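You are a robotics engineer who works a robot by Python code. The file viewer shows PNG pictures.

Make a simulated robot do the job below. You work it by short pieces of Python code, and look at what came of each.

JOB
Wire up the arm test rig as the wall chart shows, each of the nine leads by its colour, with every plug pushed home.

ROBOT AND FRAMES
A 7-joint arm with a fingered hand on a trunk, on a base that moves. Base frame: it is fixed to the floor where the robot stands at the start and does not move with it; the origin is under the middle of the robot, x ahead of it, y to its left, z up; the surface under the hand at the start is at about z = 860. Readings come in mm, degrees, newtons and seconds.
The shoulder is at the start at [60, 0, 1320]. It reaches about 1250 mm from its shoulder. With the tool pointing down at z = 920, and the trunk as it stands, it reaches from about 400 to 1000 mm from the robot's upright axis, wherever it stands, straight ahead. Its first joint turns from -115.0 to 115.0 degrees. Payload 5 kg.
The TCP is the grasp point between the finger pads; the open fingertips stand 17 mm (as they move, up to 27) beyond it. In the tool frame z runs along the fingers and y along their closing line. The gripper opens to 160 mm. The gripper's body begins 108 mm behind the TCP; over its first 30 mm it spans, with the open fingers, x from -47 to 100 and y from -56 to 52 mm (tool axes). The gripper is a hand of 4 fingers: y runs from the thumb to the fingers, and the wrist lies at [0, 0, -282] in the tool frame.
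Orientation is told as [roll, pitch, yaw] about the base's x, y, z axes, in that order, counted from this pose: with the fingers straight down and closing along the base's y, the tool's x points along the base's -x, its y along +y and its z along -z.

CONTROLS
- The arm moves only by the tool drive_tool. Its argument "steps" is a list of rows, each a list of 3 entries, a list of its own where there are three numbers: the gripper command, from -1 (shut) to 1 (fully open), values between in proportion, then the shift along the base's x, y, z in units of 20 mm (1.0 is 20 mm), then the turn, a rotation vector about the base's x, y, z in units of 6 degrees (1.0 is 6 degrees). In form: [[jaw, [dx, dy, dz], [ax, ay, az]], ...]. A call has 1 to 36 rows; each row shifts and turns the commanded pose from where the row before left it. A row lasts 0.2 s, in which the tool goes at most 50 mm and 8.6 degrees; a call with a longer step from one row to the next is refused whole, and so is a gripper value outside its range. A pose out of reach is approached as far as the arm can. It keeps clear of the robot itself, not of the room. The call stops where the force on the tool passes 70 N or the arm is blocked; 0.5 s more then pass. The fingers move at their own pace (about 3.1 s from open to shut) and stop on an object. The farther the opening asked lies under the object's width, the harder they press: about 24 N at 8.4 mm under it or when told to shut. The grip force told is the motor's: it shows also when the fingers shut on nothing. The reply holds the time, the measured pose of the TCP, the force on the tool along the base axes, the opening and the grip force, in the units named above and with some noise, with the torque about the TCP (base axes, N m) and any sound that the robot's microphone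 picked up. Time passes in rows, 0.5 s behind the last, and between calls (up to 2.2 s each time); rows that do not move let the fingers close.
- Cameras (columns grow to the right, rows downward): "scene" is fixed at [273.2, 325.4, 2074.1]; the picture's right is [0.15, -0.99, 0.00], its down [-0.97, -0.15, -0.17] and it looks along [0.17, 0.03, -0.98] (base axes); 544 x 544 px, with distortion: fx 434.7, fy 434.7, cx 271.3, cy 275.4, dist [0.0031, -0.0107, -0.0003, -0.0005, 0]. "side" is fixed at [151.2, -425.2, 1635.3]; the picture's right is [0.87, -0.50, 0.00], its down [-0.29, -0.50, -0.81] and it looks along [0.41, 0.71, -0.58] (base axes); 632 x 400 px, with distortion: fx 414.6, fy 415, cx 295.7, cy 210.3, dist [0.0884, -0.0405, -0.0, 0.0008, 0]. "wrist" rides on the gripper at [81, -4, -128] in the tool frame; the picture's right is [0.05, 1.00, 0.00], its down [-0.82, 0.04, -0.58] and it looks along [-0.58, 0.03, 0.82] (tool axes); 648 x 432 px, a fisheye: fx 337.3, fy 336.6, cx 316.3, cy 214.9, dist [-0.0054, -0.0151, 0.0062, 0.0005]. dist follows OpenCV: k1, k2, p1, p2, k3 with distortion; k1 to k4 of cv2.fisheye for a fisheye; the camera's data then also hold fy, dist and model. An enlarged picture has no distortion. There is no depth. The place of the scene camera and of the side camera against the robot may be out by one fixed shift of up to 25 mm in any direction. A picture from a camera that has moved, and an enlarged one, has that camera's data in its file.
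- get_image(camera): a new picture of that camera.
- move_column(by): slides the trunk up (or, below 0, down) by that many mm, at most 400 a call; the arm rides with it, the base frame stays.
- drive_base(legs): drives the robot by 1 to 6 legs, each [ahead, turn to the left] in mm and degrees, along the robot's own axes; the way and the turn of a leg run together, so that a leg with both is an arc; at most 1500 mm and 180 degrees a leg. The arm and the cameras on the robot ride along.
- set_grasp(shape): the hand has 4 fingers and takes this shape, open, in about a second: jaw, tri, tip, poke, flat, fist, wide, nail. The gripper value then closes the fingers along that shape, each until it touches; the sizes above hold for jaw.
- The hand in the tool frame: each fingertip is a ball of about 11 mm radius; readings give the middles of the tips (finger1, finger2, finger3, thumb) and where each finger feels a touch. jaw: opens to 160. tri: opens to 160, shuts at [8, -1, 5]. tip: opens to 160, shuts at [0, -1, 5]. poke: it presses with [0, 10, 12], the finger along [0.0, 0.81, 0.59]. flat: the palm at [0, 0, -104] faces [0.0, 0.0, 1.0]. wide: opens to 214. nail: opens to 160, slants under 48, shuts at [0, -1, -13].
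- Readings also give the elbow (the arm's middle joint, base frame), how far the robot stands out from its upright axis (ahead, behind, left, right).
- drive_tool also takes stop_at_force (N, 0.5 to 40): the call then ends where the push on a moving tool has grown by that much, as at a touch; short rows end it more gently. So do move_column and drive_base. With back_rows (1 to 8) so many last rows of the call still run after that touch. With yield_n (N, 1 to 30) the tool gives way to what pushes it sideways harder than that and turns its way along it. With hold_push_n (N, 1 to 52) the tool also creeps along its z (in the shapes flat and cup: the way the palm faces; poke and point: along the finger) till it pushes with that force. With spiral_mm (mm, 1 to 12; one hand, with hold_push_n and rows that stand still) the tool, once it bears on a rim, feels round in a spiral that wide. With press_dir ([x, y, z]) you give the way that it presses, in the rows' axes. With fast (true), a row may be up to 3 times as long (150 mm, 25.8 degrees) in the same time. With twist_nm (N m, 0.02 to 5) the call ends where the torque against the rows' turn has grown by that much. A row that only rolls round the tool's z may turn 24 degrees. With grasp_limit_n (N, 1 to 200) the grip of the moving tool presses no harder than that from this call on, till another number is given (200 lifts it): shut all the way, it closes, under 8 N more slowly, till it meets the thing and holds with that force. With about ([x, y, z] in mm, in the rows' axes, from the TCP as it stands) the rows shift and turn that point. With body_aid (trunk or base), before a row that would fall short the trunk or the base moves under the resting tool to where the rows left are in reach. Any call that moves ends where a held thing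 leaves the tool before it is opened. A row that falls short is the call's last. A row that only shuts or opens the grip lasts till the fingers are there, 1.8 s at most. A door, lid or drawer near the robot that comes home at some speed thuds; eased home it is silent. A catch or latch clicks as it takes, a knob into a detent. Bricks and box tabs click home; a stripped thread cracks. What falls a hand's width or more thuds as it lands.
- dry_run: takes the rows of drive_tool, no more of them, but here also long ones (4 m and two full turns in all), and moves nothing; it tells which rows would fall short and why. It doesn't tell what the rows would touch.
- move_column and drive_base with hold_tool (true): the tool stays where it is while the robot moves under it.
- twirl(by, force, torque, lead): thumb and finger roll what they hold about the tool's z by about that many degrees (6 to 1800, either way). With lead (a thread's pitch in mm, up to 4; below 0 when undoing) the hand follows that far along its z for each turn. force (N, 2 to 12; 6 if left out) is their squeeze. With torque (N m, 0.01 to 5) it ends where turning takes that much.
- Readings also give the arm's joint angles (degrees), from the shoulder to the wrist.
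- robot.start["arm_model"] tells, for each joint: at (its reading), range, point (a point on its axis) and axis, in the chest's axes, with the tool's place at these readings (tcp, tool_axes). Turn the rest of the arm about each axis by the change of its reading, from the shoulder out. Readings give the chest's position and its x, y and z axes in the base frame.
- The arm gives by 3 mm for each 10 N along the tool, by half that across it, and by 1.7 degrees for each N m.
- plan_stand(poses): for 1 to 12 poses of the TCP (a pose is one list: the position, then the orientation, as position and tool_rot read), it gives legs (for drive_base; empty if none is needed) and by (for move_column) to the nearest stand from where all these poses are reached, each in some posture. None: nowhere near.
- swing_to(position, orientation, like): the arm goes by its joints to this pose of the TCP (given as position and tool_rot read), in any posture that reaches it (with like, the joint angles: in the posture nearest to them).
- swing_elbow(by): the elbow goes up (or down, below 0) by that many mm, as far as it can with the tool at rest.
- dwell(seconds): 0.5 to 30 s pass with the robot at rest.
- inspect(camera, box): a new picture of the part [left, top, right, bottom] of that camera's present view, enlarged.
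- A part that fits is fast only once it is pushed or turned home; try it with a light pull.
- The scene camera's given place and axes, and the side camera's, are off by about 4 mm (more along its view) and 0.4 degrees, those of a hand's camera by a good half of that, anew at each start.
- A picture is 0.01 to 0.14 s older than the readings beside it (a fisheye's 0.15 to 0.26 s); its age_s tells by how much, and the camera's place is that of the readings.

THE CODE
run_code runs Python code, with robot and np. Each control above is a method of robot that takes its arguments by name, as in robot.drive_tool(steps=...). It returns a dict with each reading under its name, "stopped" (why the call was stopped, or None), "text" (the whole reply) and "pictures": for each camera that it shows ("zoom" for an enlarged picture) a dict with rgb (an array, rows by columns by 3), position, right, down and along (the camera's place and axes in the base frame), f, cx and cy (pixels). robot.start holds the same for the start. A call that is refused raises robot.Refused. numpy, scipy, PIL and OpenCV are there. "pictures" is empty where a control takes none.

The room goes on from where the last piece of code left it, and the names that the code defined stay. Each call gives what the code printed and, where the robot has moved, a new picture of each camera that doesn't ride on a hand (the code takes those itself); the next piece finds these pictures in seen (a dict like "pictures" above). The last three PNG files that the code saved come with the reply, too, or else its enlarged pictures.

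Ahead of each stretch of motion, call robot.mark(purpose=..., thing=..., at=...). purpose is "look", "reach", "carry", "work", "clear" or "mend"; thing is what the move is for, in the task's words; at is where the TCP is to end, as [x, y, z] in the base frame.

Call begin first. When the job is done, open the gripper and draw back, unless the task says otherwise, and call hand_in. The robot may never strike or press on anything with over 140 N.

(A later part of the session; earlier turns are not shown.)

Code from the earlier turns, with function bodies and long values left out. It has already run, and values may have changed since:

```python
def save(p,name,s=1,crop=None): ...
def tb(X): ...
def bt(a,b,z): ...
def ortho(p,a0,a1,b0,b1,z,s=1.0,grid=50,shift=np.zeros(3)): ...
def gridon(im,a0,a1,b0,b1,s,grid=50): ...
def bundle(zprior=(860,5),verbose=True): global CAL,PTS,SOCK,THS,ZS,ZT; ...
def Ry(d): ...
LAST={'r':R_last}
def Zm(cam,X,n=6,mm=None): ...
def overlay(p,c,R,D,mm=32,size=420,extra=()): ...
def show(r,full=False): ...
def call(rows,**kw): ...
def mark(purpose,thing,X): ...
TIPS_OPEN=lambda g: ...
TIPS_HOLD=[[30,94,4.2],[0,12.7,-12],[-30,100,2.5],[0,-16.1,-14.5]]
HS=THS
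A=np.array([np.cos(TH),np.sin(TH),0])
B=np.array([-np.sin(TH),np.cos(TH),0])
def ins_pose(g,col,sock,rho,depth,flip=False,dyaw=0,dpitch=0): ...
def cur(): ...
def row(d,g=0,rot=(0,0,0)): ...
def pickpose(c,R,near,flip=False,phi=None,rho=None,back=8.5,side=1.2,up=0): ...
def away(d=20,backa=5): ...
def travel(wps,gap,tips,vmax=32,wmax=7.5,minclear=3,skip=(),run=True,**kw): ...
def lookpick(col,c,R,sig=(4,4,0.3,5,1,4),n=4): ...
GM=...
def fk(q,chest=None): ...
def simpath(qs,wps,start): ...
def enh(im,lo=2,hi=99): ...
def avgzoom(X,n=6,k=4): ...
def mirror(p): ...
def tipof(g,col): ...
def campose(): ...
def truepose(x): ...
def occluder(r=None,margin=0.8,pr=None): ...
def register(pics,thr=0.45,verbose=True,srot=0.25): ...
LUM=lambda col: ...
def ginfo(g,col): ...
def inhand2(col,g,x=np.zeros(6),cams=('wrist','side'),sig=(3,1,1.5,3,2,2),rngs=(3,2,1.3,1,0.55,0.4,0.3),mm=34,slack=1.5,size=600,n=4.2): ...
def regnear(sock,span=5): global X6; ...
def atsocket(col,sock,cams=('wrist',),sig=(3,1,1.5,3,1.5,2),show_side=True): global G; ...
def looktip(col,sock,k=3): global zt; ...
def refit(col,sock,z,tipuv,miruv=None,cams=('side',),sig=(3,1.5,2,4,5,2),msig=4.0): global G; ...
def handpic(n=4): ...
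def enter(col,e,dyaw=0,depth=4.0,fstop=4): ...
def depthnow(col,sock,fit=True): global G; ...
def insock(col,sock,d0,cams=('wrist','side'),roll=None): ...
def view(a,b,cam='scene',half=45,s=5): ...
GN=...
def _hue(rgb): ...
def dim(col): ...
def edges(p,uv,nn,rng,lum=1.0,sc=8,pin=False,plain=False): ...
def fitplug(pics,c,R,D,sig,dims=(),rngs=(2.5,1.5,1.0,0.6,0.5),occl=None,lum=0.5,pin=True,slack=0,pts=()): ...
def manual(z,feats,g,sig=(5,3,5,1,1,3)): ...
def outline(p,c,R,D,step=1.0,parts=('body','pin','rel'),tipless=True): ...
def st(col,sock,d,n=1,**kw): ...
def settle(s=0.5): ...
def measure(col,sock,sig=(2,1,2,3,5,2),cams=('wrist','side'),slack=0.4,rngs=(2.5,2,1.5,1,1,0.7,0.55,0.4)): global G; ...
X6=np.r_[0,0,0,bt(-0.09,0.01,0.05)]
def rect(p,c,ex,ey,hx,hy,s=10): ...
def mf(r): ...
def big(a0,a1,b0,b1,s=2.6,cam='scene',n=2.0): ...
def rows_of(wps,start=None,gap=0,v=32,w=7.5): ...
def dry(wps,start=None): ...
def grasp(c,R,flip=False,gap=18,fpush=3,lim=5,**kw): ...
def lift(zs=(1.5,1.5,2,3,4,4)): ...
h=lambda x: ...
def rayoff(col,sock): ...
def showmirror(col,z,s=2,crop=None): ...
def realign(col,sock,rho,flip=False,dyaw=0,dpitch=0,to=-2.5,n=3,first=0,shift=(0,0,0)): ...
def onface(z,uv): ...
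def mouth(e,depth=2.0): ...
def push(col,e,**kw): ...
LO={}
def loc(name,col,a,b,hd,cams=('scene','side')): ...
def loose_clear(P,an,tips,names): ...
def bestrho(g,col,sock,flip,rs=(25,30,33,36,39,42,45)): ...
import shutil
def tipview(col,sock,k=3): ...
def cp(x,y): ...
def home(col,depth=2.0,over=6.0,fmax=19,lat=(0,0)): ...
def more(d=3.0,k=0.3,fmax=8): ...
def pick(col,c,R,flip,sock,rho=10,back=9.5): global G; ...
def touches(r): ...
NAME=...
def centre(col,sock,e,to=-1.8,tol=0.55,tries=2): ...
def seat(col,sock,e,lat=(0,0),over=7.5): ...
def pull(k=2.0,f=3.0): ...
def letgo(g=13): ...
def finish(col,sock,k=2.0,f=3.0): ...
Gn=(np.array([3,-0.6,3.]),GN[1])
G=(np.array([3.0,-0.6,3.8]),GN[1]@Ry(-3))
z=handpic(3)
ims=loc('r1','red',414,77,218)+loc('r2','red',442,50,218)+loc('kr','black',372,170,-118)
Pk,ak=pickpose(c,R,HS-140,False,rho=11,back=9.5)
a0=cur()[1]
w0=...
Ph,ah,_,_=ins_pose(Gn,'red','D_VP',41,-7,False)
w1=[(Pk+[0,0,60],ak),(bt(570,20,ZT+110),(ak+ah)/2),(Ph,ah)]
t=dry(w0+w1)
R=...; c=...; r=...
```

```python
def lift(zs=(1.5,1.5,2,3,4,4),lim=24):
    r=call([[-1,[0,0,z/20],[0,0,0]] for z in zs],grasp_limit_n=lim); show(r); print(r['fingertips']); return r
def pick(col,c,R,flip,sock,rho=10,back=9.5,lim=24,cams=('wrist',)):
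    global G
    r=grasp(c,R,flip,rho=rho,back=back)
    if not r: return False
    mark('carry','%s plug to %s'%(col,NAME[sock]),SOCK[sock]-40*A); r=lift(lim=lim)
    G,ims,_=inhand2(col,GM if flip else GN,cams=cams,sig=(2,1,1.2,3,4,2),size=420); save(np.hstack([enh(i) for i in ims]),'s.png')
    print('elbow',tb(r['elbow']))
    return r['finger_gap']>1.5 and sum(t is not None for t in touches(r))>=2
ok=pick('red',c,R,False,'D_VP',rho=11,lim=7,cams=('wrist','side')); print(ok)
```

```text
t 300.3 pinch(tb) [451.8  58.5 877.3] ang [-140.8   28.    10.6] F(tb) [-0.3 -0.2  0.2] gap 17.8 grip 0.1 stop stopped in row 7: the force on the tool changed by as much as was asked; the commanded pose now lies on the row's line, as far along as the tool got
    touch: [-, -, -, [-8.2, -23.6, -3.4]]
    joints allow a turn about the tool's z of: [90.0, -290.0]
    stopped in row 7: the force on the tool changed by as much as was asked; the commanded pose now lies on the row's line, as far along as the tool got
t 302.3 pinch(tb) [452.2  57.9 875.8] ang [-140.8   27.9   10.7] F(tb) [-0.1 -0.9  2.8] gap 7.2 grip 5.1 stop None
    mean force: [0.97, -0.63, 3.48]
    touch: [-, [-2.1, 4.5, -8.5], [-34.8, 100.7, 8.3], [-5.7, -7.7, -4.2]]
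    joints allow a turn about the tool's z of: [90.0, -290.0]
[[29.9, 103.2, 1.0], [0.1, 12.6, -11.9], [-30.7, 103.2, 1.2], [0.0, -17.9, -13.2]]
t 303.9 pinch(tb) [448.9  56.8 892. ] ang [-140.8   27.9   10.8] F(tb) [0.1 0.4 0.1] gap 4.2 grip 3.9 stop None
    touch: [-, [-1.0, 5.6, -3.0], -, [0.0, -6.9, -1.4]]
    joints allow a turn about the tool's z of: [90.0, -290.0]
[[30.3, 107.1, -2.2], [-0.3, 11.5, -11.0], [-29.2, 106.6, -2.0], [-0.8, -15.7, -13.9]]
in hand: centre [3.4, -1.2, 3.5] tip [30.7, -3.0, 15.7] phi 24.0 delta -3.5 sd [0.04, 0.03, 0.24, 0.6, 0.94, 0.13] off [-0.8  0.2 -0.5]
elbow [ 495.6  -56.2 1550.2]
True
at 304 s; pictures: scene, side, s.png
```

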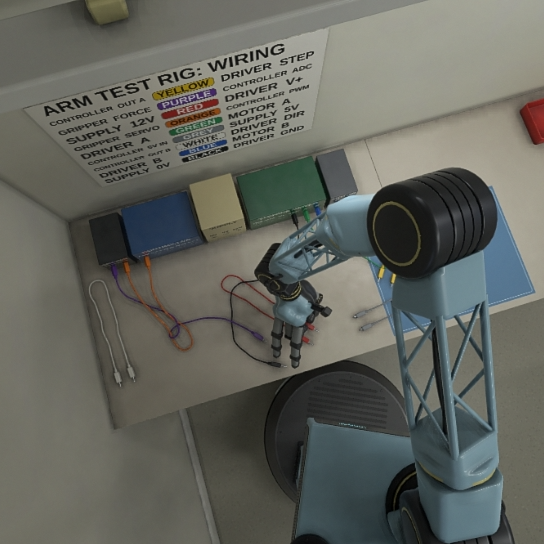

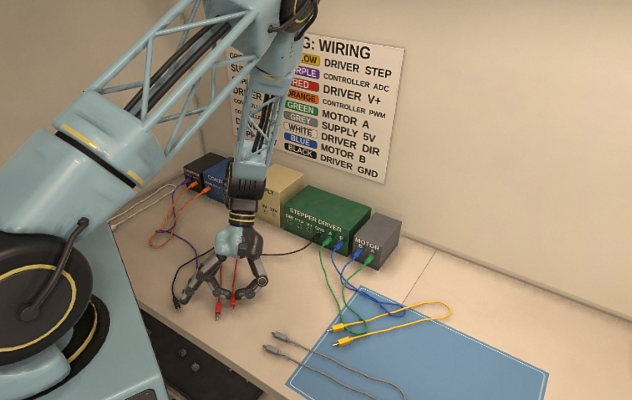

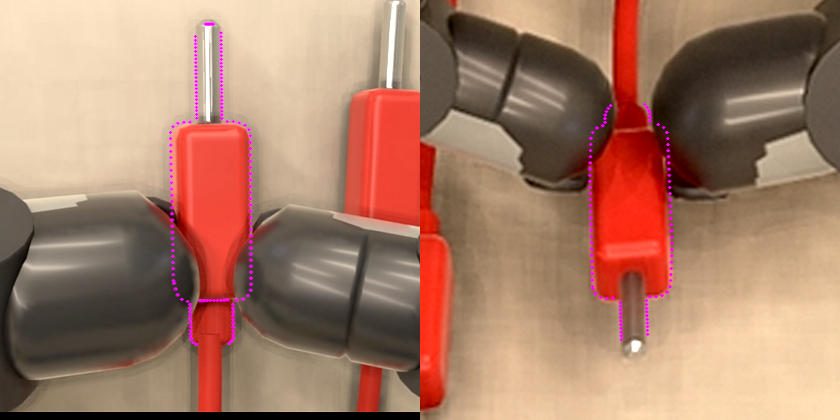

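```python
Gx=(np.array([3.6,-0.8,4.2]),GN[1]@Ry(-5))
Ph,ah,_,_=ins_pose(Gx,'red','D_VP',40,-8,False,2,2.4); P0,a0=cur(); print(ah-[HS,0,0])
w1=[(P0+[0,0,30]+bt(4,0,0),a0+[3,0,2]),(bt(545,15,ZT+115),np.array([HS-80,27,20])),(bt(640,35,ZT+100),np.array([HS-22,25,34])),(Ph-20*A+[0,0,6]-2*B,ah-[1,0,0]),(Ph,ah)]
r=travel(w1,0,TIPS_HOLD,vmax=28,wmax=6.5,grasp_limit_n=24)
if r: r=settle(); show(r); G=Gx; e=measure('red','D_VP',sig=(2,1,2,3,5,2),rngs=(2,1.5,1,1,0.7,0.55,0.4))
```

```text
[-0.  24.1 40. ]
rows 26 clear [(10.6, 'driver', 'f1d', 25), (17.3, 'driver', 'f1d', 24)]
t 309.6 pinch(tb) [704.7  48.5 909.1] ang [ 0.1 24.  40.2] F(tb) [-0.4 -0.  -0.1] gap 2.6 grip 10.8 stop None
    touch: [-, [-0.1, 5.2, -1.6], -, [-0.2, -7.0, -2.1]]
    joints allow a turn about the tool's z of: [170.0, -180.0]
   rows 26 err [ 2.7  1.1 -0.8] [ 0.1 -0.1  0.2] q [-29.7, 62.2, 22.5, 109.0, 80.1, -62.4, 6.8]
t 310.1 pinch(tb) [704.7  48.8 909. ] ang [ 0.  24.2 40.3] F(tb) [-0.4  0.4 -0.5] gap 2.6 grip 10.8 stop None
    mean force: [-0.01, -0.2, 0.04]
    touch: [-, [-0.1, 5.6, -2.0], -, [0.2, -7.1, -2.0]]
true-minus-cam(tb) [1.42, 2.79, -2.7] [0.02, 0.02, 0.02] sd [0.15, 0.16, 0.34] D_DIR:0.75/0.1 D_STEP:0.84/0.1 D_VP:0.71/0.2
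in hand: centre [3.1, -0.7, 4.6] tip [30.2, -1.9, 17.4] phi 25.3 delta -2.3 sd [0.04, 0.04, 0.23, 0.62, 0.76, 0.15] off [ 0.3 -0.3  0.1]
tip-socket (a,b,z) [-4.24, 2.77, -5.59] yaw 1.0 pitch -2.3
at 310 s; pictures: scene, side, z.png
```

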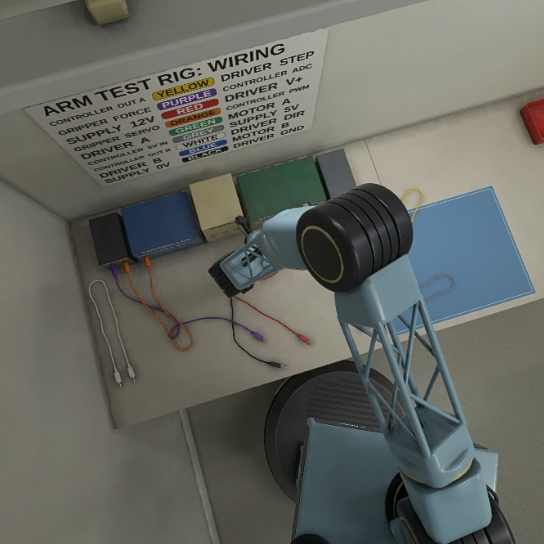

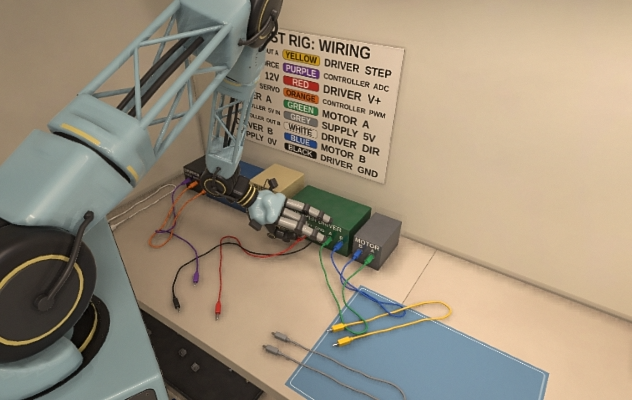

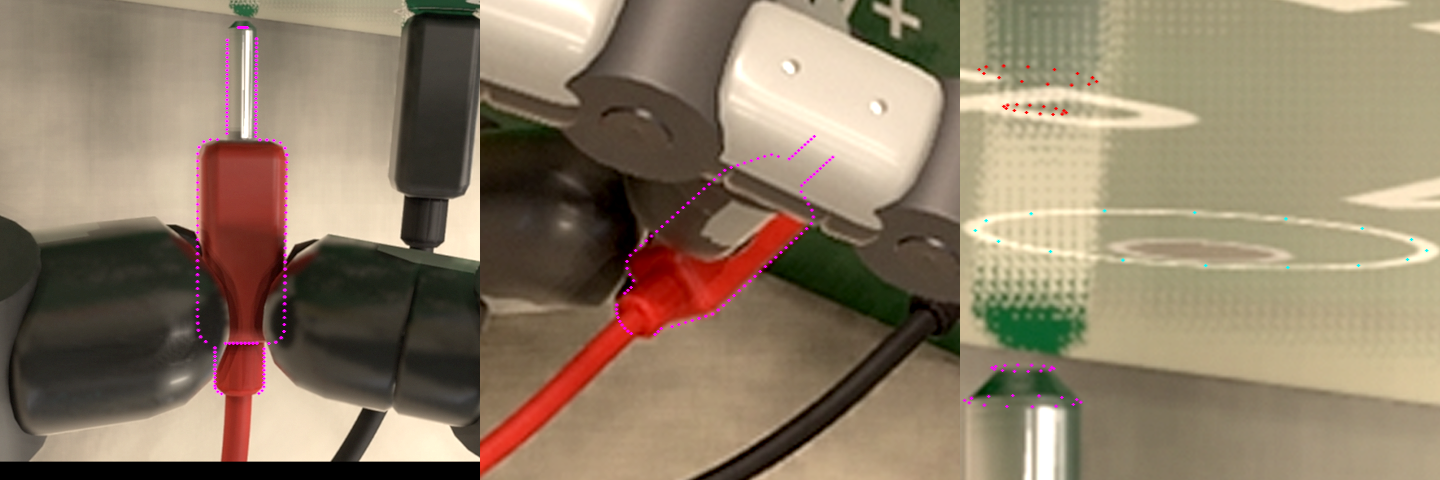

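```python
def pushN(col,e,lat=(0,0),over=6.5):
    F=mouth(e); d=2.0
    if F[0]<-0.9:
        if np.hypot(F[1],F[2])<0.45: print('   resistance, no lead'); return False
        u=F[1:]/np.hypot(F[1],F[2])*0.7
        r=call([row((0.6,u[0],u[1])),row((1.4,0,0))]+[row((0,0,0))]*3); F=mf(r); print('   followed the side load; F',F); d=3.8
        if F[0]<-3: print('   resistance at the mouth'); return False
    ok=home(col,depth=d,over=over,lat=lat)
    if not ok and LAST['r']['grip_force']>20 and tb(LAST['r']['contact_force'])[0]<-6: ok=more(2.5)
    print('SNAP' if ok else 'no snap'); return ok
mark('work','red plug into DRIVER V+',SOCK['D_VP']-20*A)
r=realign('red','D_VP',40,False,to=-2.0,n=3)
e=measure('red','D_VP',sig=(1,1,1,3,3,2),rngs=(1.5,1,1,0.7,0.55,0.4)); shutil.copy('z.png','s.png')
if np.hypot(e[1],e[2])<1.5:
    ok=pushN('red',e); z=handpic(3); save(enh(z['rgb']),'z.png',1)
```

```text
home clearance [(7.7, 'driver', 'f1d'), (11.0, 'supply', 'cam'), (18.3, 'D_GND', 'f2d')] [-3.  27.2 40. ]
turn [ 1.2 -2.  -1. ] shift [ 2.1 -2.1  4.2]
t 311.1 pinch(tb) [708.   46.7 912.2] ang [-2.6 26.8 39.7] F(tb) [-0.4 -0.6 -0.4] gap 2.6 grip 11.0 stop None
    mean force: [-0.08, 0.54, -0.12]
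    touch: [-, [0.6, 5.3, -2.3], -, [0.4, -7.4, -0.9]]
    joints allow a turn about the tool's z of: [190.0, -180.0]
true-minus-cam(tb) [0.51, 2.66, -1.3] [0.02, 0.01, 0.0] sd [0.14, 0.13, 0.33] D_DIR:0.76/0.1 D_STEP:0.89/0.2 D_VP:0.67/0.2
in hand: centre [3.1, -0.7, 4.7] tip [30.2, -2.0, 17.6] phi 25.4 delta -2.4 sd [0.04, 0.04, 0.23, 0.64, 0.9, 0.15] off [ 0.2 -0.3  0. ]
tip-socket (a,b,z) [-1.51, -0.7, -0.48] yaw 0.1 pitch -0.5
t 312.6 pinch(tb) [709.9  46.3 913.7] ang [-2.6 26.8 39.7] F(tb) [ 0.4 -0.8  0.2] gap 2.6 grip 11.0 stop None
    mean force: [-0.1, 0.03, -0.08]
    touch: [-, [-0.3, 5.9, -1.8], -, [0.3, -7.0, -2.4]]
    joints allow a turn about the tool's z of: [190.0, -180.0]
   mean F(tb) [-0.1  0.1 -0.1]
t 314.6 pinch(tb) [728.2  48.1 913.9] ang [-2.9 26.9 39.9] F(tb) [-10.7  -1.7  -1.3] gap 2.6 grip 24.0 stop None
    mean force: [-9.85, -6.72, -0.56]
    touch: [-, [-2.4, 4.9, -2.3], -, [-1.1, -6.6, -2.1]]
    joints allow a turn about the tool's z of: [170.0, -180.0]
    heard: snap
   mean F(tb) [-11.8  -1.9  -0.6]
SNAP
at 315 s; pictures: scene, side, s.png, z.png
```

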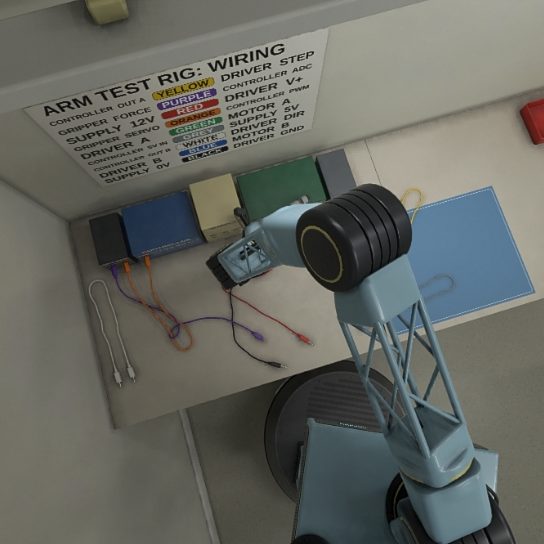

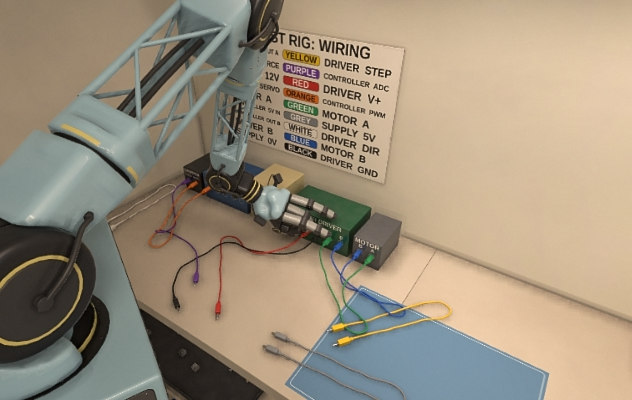

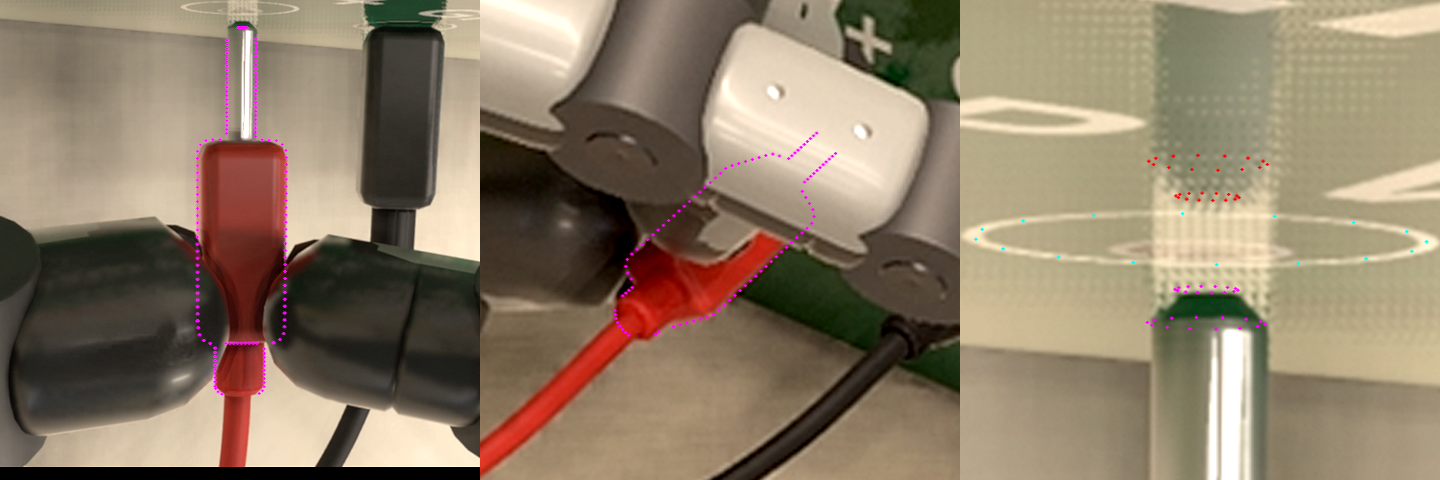

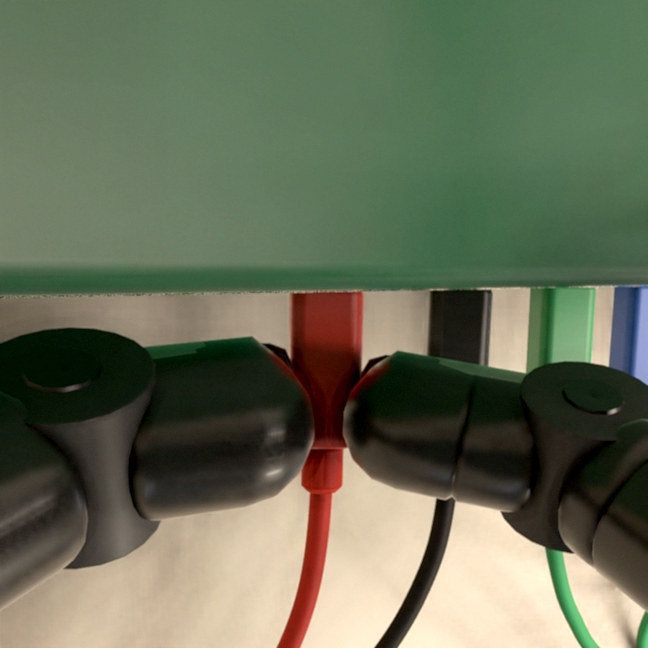

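```python
finish('red','D_VP',k=2.6,f=3)
z=Zm('side',bt(600,-270,ZT+4),3.0); z['rgb']=np.mean([Zm('side',bt(600,-270,ZT+4),3.0)['rgb'] for _ in range(3)],0).round().astype(np.uint8)
save(gridon(enh(ortho(z,360,780,-450,-40,ZT+4,2.6)),360,780,-450,-40,2.6,50),'z.png')
ims=loc('y1','yellow',525,-186,146,('side',))+loc('y2','yellow',502,-213,150,('side',)); save(np.hstack(ims),'s.png')
```

```text
pull: F [ 2.2  1.1 -1.8] moved -0.4 []
t 317.4 pinch(tb) [726.4  47.1 913. ] ang [-2.9 27.1 39.8] F(tb) [-0.3 -0.5 -0.9] gap 13.0 grip 0.1 stop None
    joints allow a turn about the tool's z of: [190.0, -180.0]
yellow [ 526.5 -184.6  865.4] heading 145.2 pitch 0.2 roll -1.6 sd [0.23, 0.35, 0.49, 2.54, 1.05, 0.74]
yellow [ 502.  -213.4  865.3] heading 146.9 pitch 1.0 roll -1.9 sd [0.25, 0.32, 0.5, 2.04, 1.01, 0.65]
at 317 s; pictures: scene, side, z.png, s.png
```

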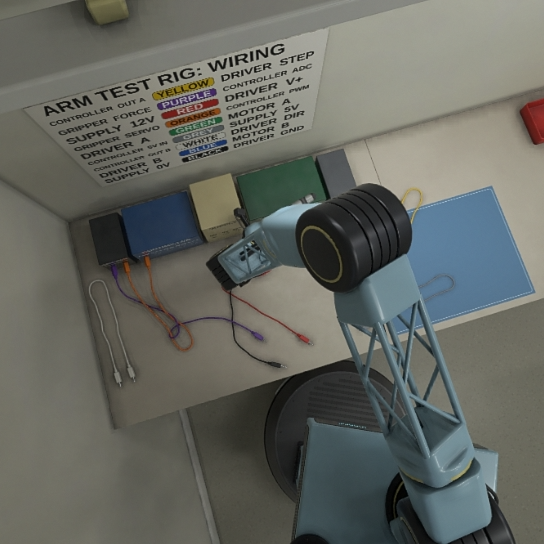

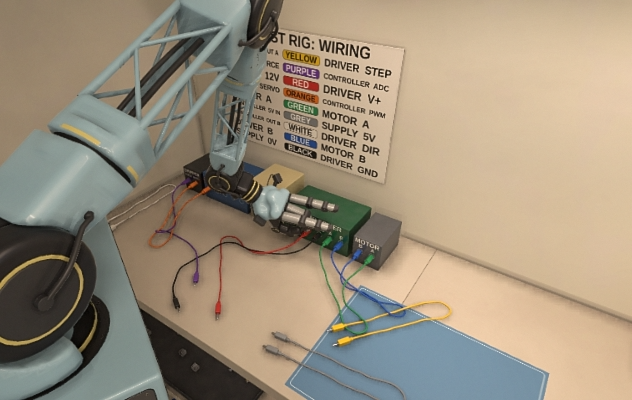

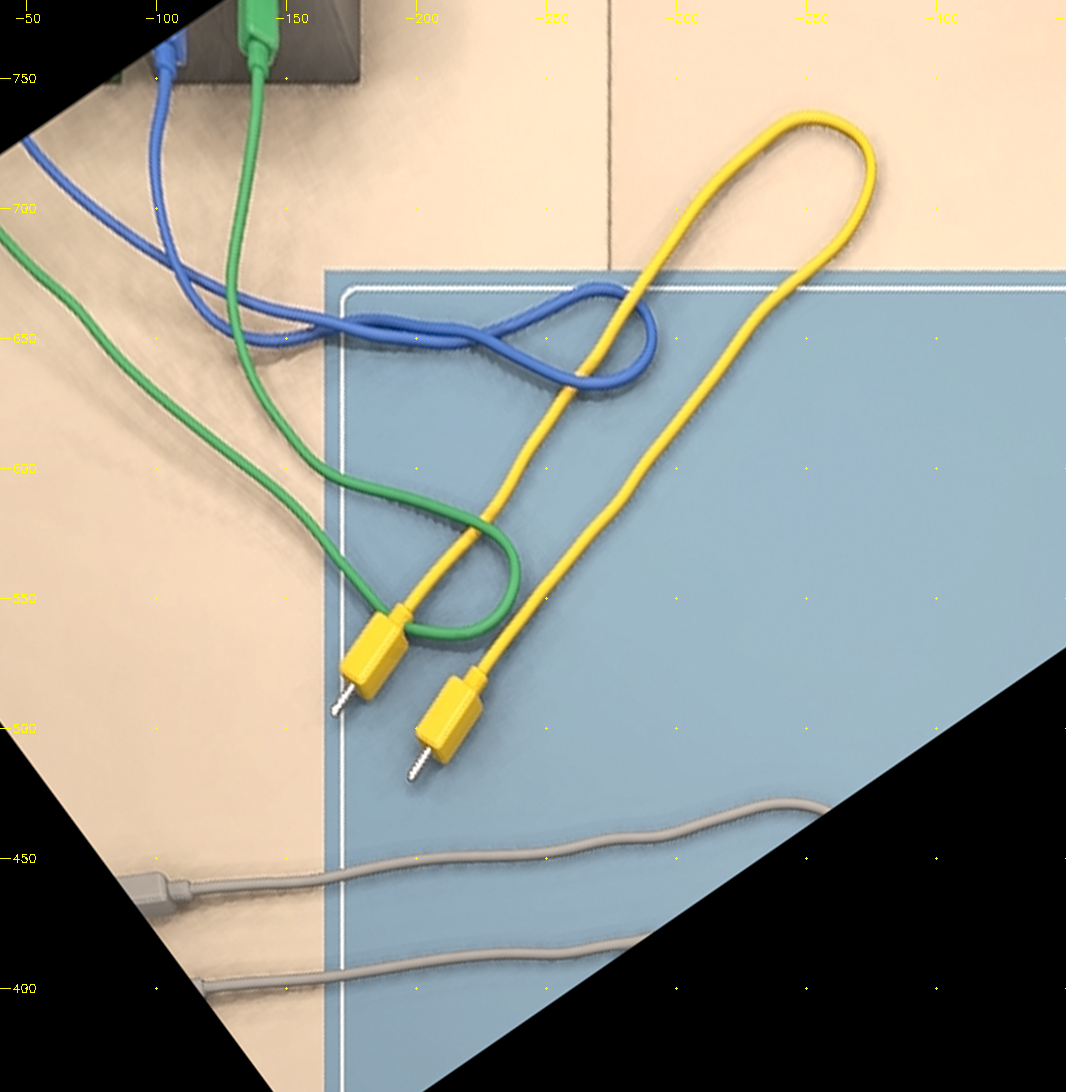

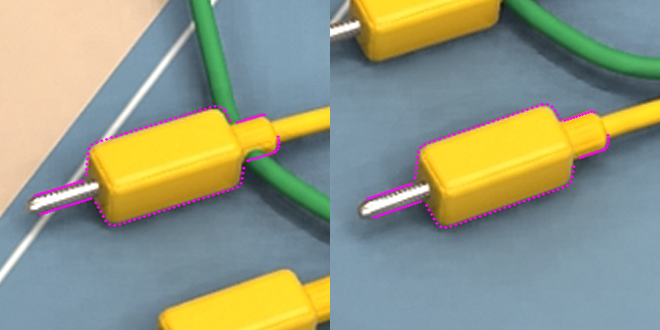

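```python
c,R=LO['y2']; Pk,ak=pickpose(c,R,HS+140,False,rho=11,back=9.5); a0=cur()[1]
print(ak-[HS,0,0],loose_clear(Pk,ak,TIPS_OPEN(18),['y1']),loose_clear(Pk,ak,TIPS_HOLD,['y1']))
bestrho(Gn,'yellow','D_STEP',False,(36,38,40,42))
w0=[away(22,8),(bt(650,40,ZT+130),a0*0.85+0.15*ak),(bt(560,-120,ZT+135),a0*0.35+0.65*ak),(Pk+[0,0,52],ak*0.96+0.04*a0),(Pk+[0,0,18],ak)]
Ph,ah,_,_=ins_pose(Gn,'yellow','D_STEP',40,-7,False)
w1=[(Pk+[0,0,60],ak),(bt(570,-60,ZT+170),(ak+ah)/2),(Ph,ah)]
t=dry(w0+w1)
if t.startswith('every'):
    mark('reach','yellow plug',Pk)
    r=travel(w0,lambda f,q:13+5*min(1,max(0,3*f-0.6)),TIPS_OPEN(18),skip=('D_VP',))
    if r: r=settle(); c,R,im=lookpick('yellow',c,R,sig=(4,4,1,5,1,4)); save(enh(im),'z.png'); print(tb(r['elbow']))
```

```text
[146.9  28.   11. ] [(2.3, 'y1', 'f2d')] [(4.1, 'y1', 'f2d')]
36 [(1.8, 'driver', 'f1d'), (15.8, 'D_VP', 'f2d'), (16.0, 'supply', 'cam')] [(9.6, 'driver', 'thd')]
38 [(4.2, 'driver', 'f1d'), (12.9, 'supply', 'cam'), (16.6, 'D_VP', 'f2d')] [(9.6, 'driver', 'thd')]
40 [(6.5, 'driver', 'f1d'), (9.6, 'supply', 'cam'), (17.3, 'D_VP', 'f2d')] [(9.6, 'driver', 'thd')]
42 [(6.1, 'supply', 'cam'), (8.8, 'driver', 'f1d'), (17.8, 'table', 'thm')] [(6.1, 'supply', 'cam')]
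12 every row is in reach
fingertips at the last pose, as now bent (base frame): [[664.0, 308.0, 1002.0], [609.0, 362.0, 922.0], [622.0, 270.0, 981.0], [596.0, 388.0, 899.0]]
rows 25 clear [(17.1, 'driver', 'thd', 0), (18.5, 'table', 'thd', 24)]
t 323.2 pinch(tb) [ 507.1 -219.5  894.5] ang [146.7  28.   11.1] F(tb) [-0.8 -0.6 -0.1] gap 16.3 grip 0.1 stop None
    joints allow a turn about the tool's z of: [310.0, -130.0]
   rows 25 err [-2.3  0.1  1. ] [-0.2 -0.   0.1] q [48.3, 81.2, 59.3, 107.1, -57.1, 65.4, -44.3]
wrist fit [ 501.2 -214.2  867.5] heading 146.5 roll -0.5 shift [-0.8 -0.8  2.1]
[ 232.1 -487.8 1373.5]
at 324 s; pictures: scene, side, z.png
```

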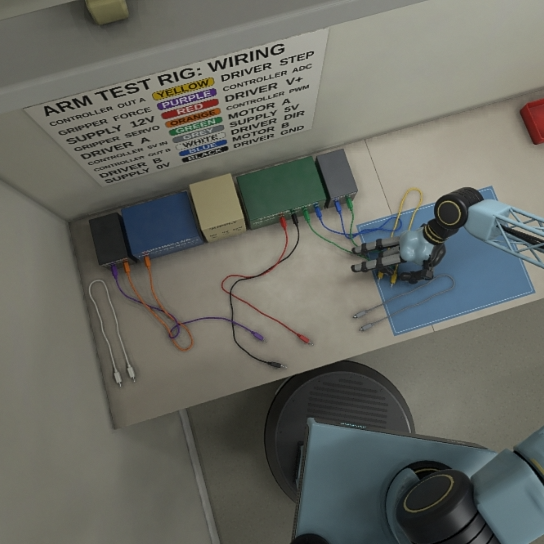

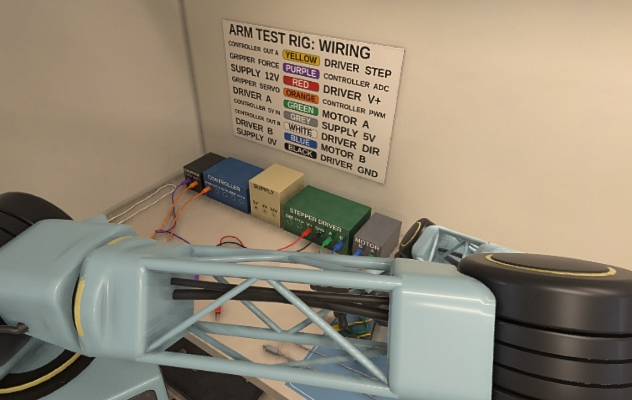

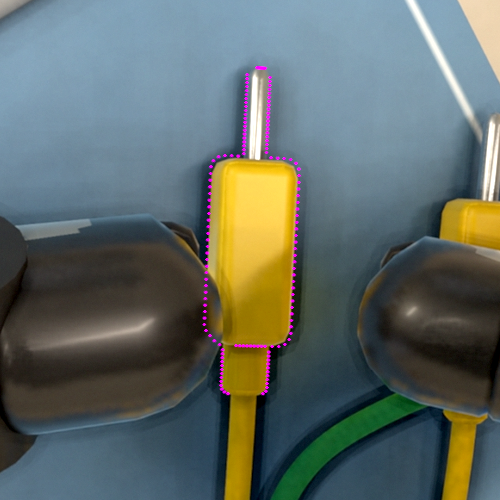

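```python
ok=pick('yellow',c,R,False,'D_STEP',rho=11); print(ok)
if ok:
    Gx=(np.array([3.6,-0.8,4.2]),GN[1]@Ry(-3))
    Ph,ah,_,_=ins_pose(Gx,'yellow','D_STEP',40,-9,False,1,1.2); P0,a0=cur(); print(ah-[HS,0,0]); Ph=Ph+bt(0,-2,3)
    w1=[(P0+[0,0,35]+bt(3,0,0),a0+[-3,0,2]),(bt(545,-130,ZT+175),np.array([HS+105,27,16])),(bt(610,15,ZT+150),np.array([HS+42,26,28])),(Ph-28*A+[0,0,16]-4*B,ah+[4,0,0]),(Ph,ah)]
    r=travel(w1,0,TIPS_HOLD,vmax=30,wmax=7,grasp_limit_n=24)
    if r: r=settle(); show(r); G=Gx; e=measure('yellow','D_STEP',sig=(2,1,2,3,5,2),rngs=(2,1.5,1,1,0.7,0.55,0.4))
```

```text
t 325.7 pinch(tb) [ 509.7 -221.   876. ] ang [146.6  27.9  10.9] F(tb) [0.4 0.5 2.3] gap 16.7 grip 0.1 stop stopped in row 7: the force on the tool changed by as much as was asked; the commanded pose now lies on the row's line, as far along as the tool got
    touch: [-, -, -, [-8.5, -22.7, -2.2]]
    joints allow a turn about the tool's z of: [310.0, -130.0]
    stopped in row 7: the force on the tool changed by as much as was asked; the commanded pose now lies on the row's line, as far along as the tool got
t 327.7 pinch(tb) [ 510.  -220.7  875.5] ang [146.7  27.9  11.1] F(tb) [-0.5 -0.1  4.9] gap 6.4 grip 4.6 stop None
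    mean force: [-0.63, 0.5, 3.85]
    touch: [-, [-1.6, 4.9, -8.2], -, [-6.2, -8.9, -5.0]]
    joints allow a turn about the tool's z of: [310.0, -130.0]
[[30.7, 101.9, 0.4], [-0.3, 12.9, -11.6], [-30.5, 105.2, -1.2], [-0.2, -17.3, -13.8]]
t 329.2 pinch(tb) [ 509.4 -219.2  891.6] ang [146.7  27.9  11.2] F(tb) [ 0.9 -0.4 -0.9] gap 2.6 grip 24.1 stop None
    touch: [-, [-0.3, 4.2, -4.4], -, [-2.2, -8.1, -5.5]]
    joints allow a turn about the tool's z of: [310.0, -130.0]
[[30.3, 95.6, 4.2], [0.3, 11.8, -12.1], [-29.8, 95.2, 4.2], [0.7, -15.4, -14.0]]
in hand: centre [5.0, -0.9, 0.7] tip [29.9, -1.5, 13.4] phi 27.0 delta -1.2 sd [0.04, 0.05, 0.29, 0.98, 1.24, 0.15] off [0. 0. 0.]
elbow [ 234.8 -491.3 1370.5]
True
[-0.  24.6 40. ]
rows 26 clear [(13.1, 'driver', 'f1d', 25), (20.1, 'driver', 'f1d', 24)]
t 335.3 pinch(tb) [703.4  79.2 913. ] ang [ 0.1 24.4 39.9] F(tb) [0.  0.1 0. ] gap 2.1 grip 11.2 stop None
    touch: [-, [-2.3, 3.8, -2.6], -, [-2.1, -8.7, -2.4]]
    joints allow a turn about the tool's z of: [160.0, -180.0]
   rows 26 err [ 0.5 -0.7 -0.5] [ 0.1 -0.1 -0.1] q [-39.9, 59.6, 13.5, 108.1, 87.0, -55.4, 7.3]
t 335.9 pinch(tb) [703.2  79.2 913.2] ang [ 0.3 24.4 39.8] F(tb) [-0.2 -0.  -0.6] gap 2.1 grip 10.2 stop None
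    mean force: [-0.06, -0.31, 0.1]
    touch: [-, [-2.7, 4.2, -2.9], -, [-2.1, -7.8, -2.8]]
true-minus-cam(tb) [0.72, 2.08, -2.84] [-0.01, 0.02, 0.04] sd [0.1, 0.07, 0.25] S_12V:0.57/0.0 D_DIR:0.78/0.1 D_STEP:0.82/0.1
in hand: centre [3.6, -0.8, 4.8] tip [29.3, -1.0, 16.0] phi 23.6 delta -0.4 sd [0.04, 0.05, 0.24, 0.83, 0.63, 0.14] off [0.2 0.2 0.4]
tip-socket (a,b,z) [-6.91, -0.24, 1.0] yaw 1.1 pitch 0.5
at 336 s; pictures: scene, side, s.png, z.png
```

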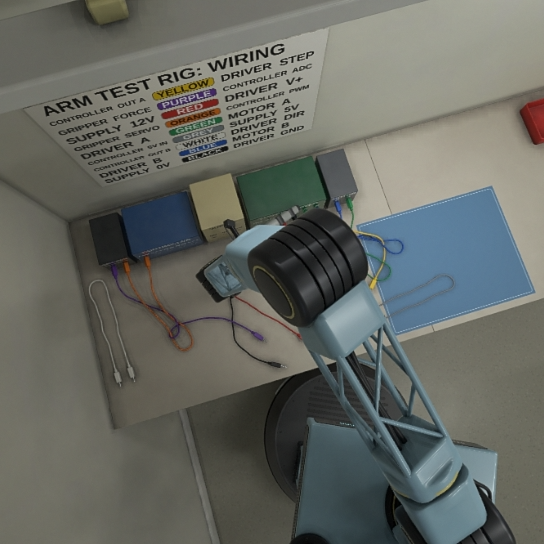

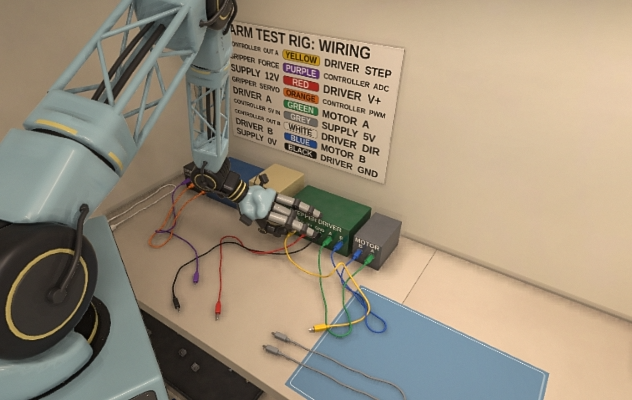

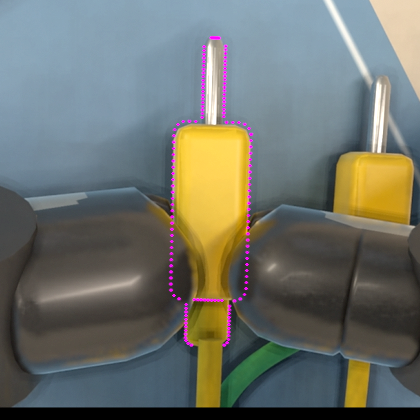

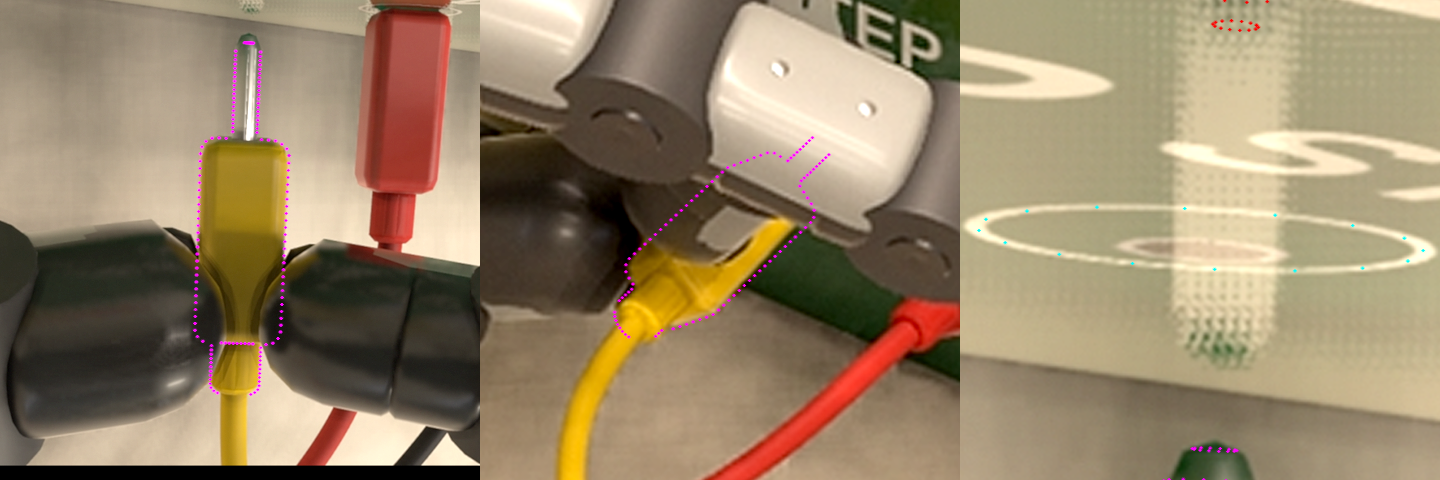

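```python
mark('work','yellow plug into DRIVER STEP',SOCK['D_STEP']-20*A)
r=call([row((2.4,0.0,-0.6))]*2+[row((0,0,0))]*3); show(r)
e=measure('yellow','D_STEP',sig=(1,1,1,3,4,2),rngs=(1.5,1,1,0.7,0.55,0.4))
pt,Rt=truepose(X6); q=Zm('side',pt+Rt@G[0],6); q['rgb']=np.mean([Zm('side',pt+Rt@G[0],6)['rgb'] for _ in range(4)],0).round().astype(np.uint8)
save(overlay(q,pt+Rt@G[0]+fitplug.off,Rt@G[1],dim('yellow'),mm=22,size=700),'s.png')
```

```text
t 336.9 pinch(tb) [707.8  80.6 912.6] ang [ 0.3 24.4 39.8] F(tb) [ 0.   0.5 -0.6] gap 2.1 grip 10.5 stop None
    mean force: [-0.07, -0.34, -0.17]
    touch: [-, [-1.3, 3.9, -3.1], -, [-2.8, -8.4, -1.9]]
    joints allow a turn about the tool's z of: [160.0, -180.0]
true-minus-cam(tb) [1.15, 1.97, -1.65] [0.0, 0.01, 0.15] sd [0.11, 0.09, 0.26] S_12V:0.47/0.2 D_DIR:0.69/0.1 D_STEP:0.73/0.2
in hand: centre [3.5, -0.8, 5.0] tip [29.2, -1.0, 16.0] phi 23.0 delta -0.4 sd [0.05, 0.05, 0.25, 0.77, 0.66, 0.13] off [0.1 0.4 0.4]
tip-socket (a,b,z) [-2.88, -0.07, 0.41] yaw 1.4 pitch 0.9
at 337 s; pictures: scene, side, z.png, s.png
```

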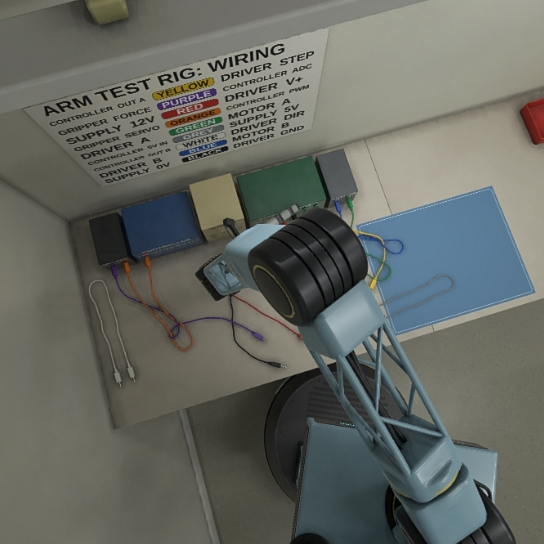

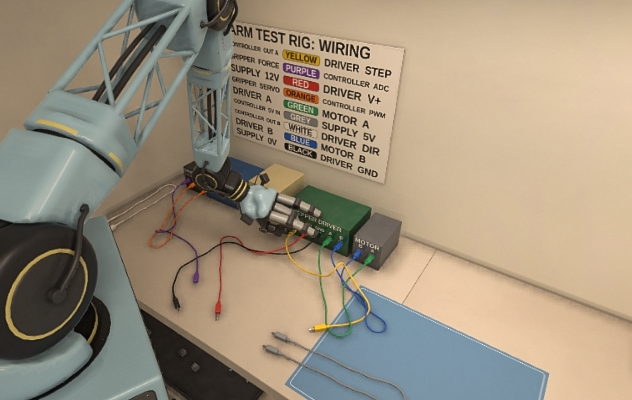

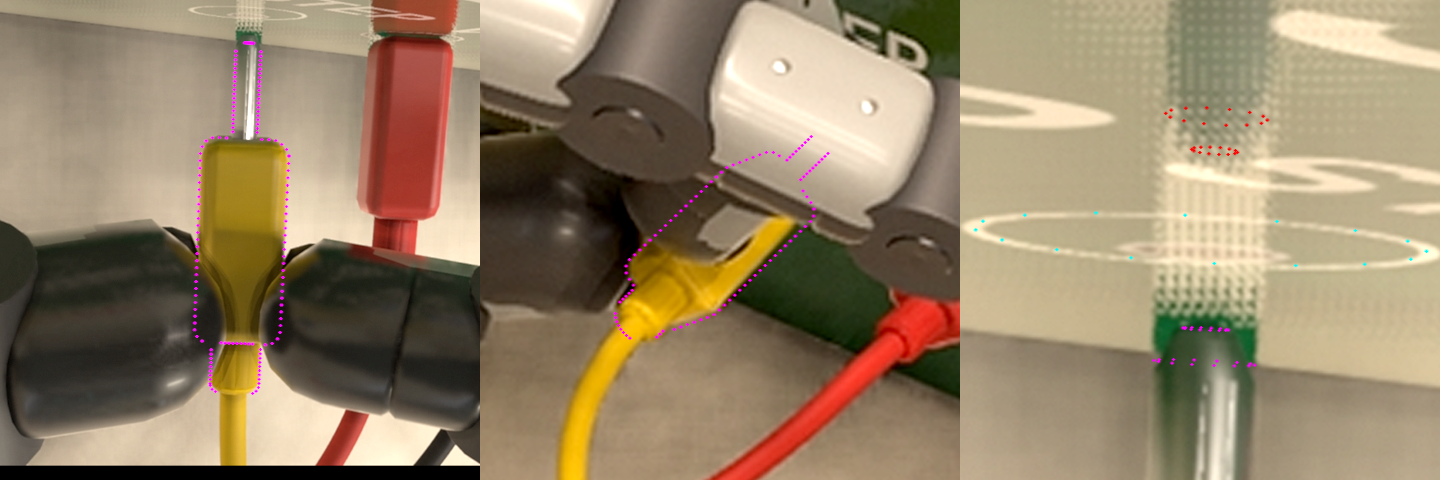

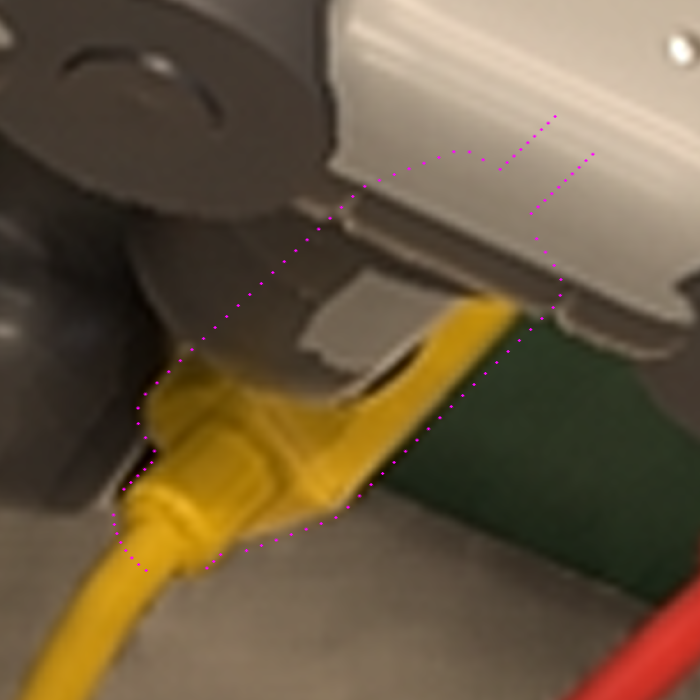

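```python
ok=pushN('yellow',np.array([-2.9,0.35,0.95]),lat=(0.7,0.7)); z=handpic(3); save(enh(z['rgb']),'z.png',1)
```

```text
t 338.4 pinch(tb) [712.8  78.7 911.5] ang [ 0.3 24.4 39.8] F(tb) [-0.4 -0.1  0.4] gap 2.1 grip 11.0 stop None
    mean force: [-0.38, -0.11, -0.17]
    touch: [-, [-1.8, 4.9, -3.1], -, [-0.6, -7.5, -2.1]]
    joints allow a turn about the tool's z of: [160.0, -170.0]
   mean F(tb) [-0.4  0.1 -0.2]
t 340.4 pinch(tb) [726.7  80.7 912.4] ang [ 0.3 24.3 40. ] F(tb) [-12.7  -0.3   3.4] gap 2.0 grip 24.3 stop None
    mean force: [-11.02, -4.95, 2.55]
    touch: [-, [-1.3, 4.0, -2.4], -, [-0.3, -7.9, -2.4]]
    joints allow a turn about the tool's z of: [170.0, -170.0]
    heard: snap
   mean F(tb) [-12.1   0.2   2.5]
SNAP
at 340 s; pictures: scene, side, z.png
```

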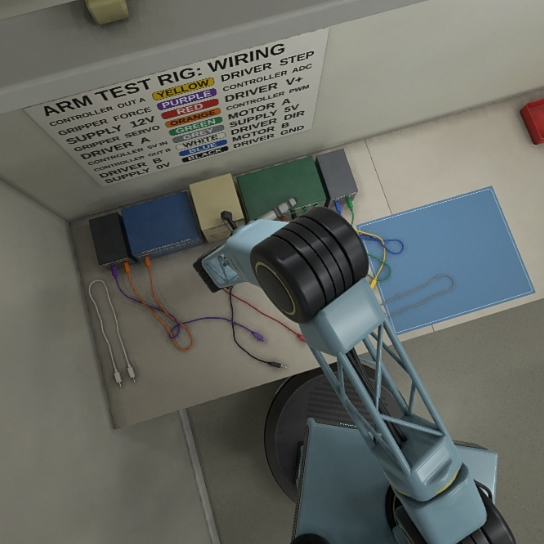

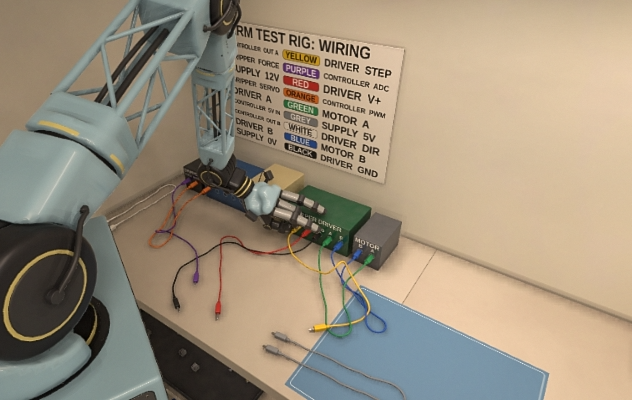

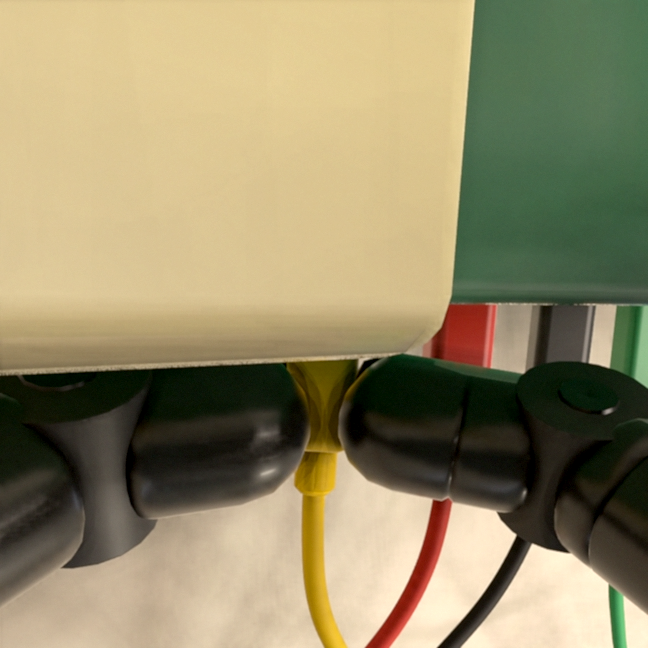

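```python
finish('yellow','D_STEP',k=2.5,f=3)
def sideview(a0,a1,b0,b1,s=2.4,n=2.6):
    X=bt((a0+a1)/2,(b0+b1)/2,ZT+4); z=Zm('side',X,n); z['rgb']=np.mean([Zm('side',X,n)['rgb'] for _ in range(3)],0).round().astype(np.uint8)
    return gridon(enh(ortho(z,a0,a1,b0,b1,ZT+4,s)),a0,a1,b0,b1,s,50)
save(sideview(350,760,-330,130),'z.png')
```

```text
pull: F [4.3 0.6 1.8] moved -0.5 []
t 343.3 pinch(tb) [726.3  80.7 911.1] ang [-0.2 24.6 40. ] F(tb) [-0.4 -0.4  0.9] gap 12.8 grip 0.0 stop None
    joints allow a turn about the tool's z of: [170.0, -170.0]
at 343 s; pictures: scene, side, z.png
```

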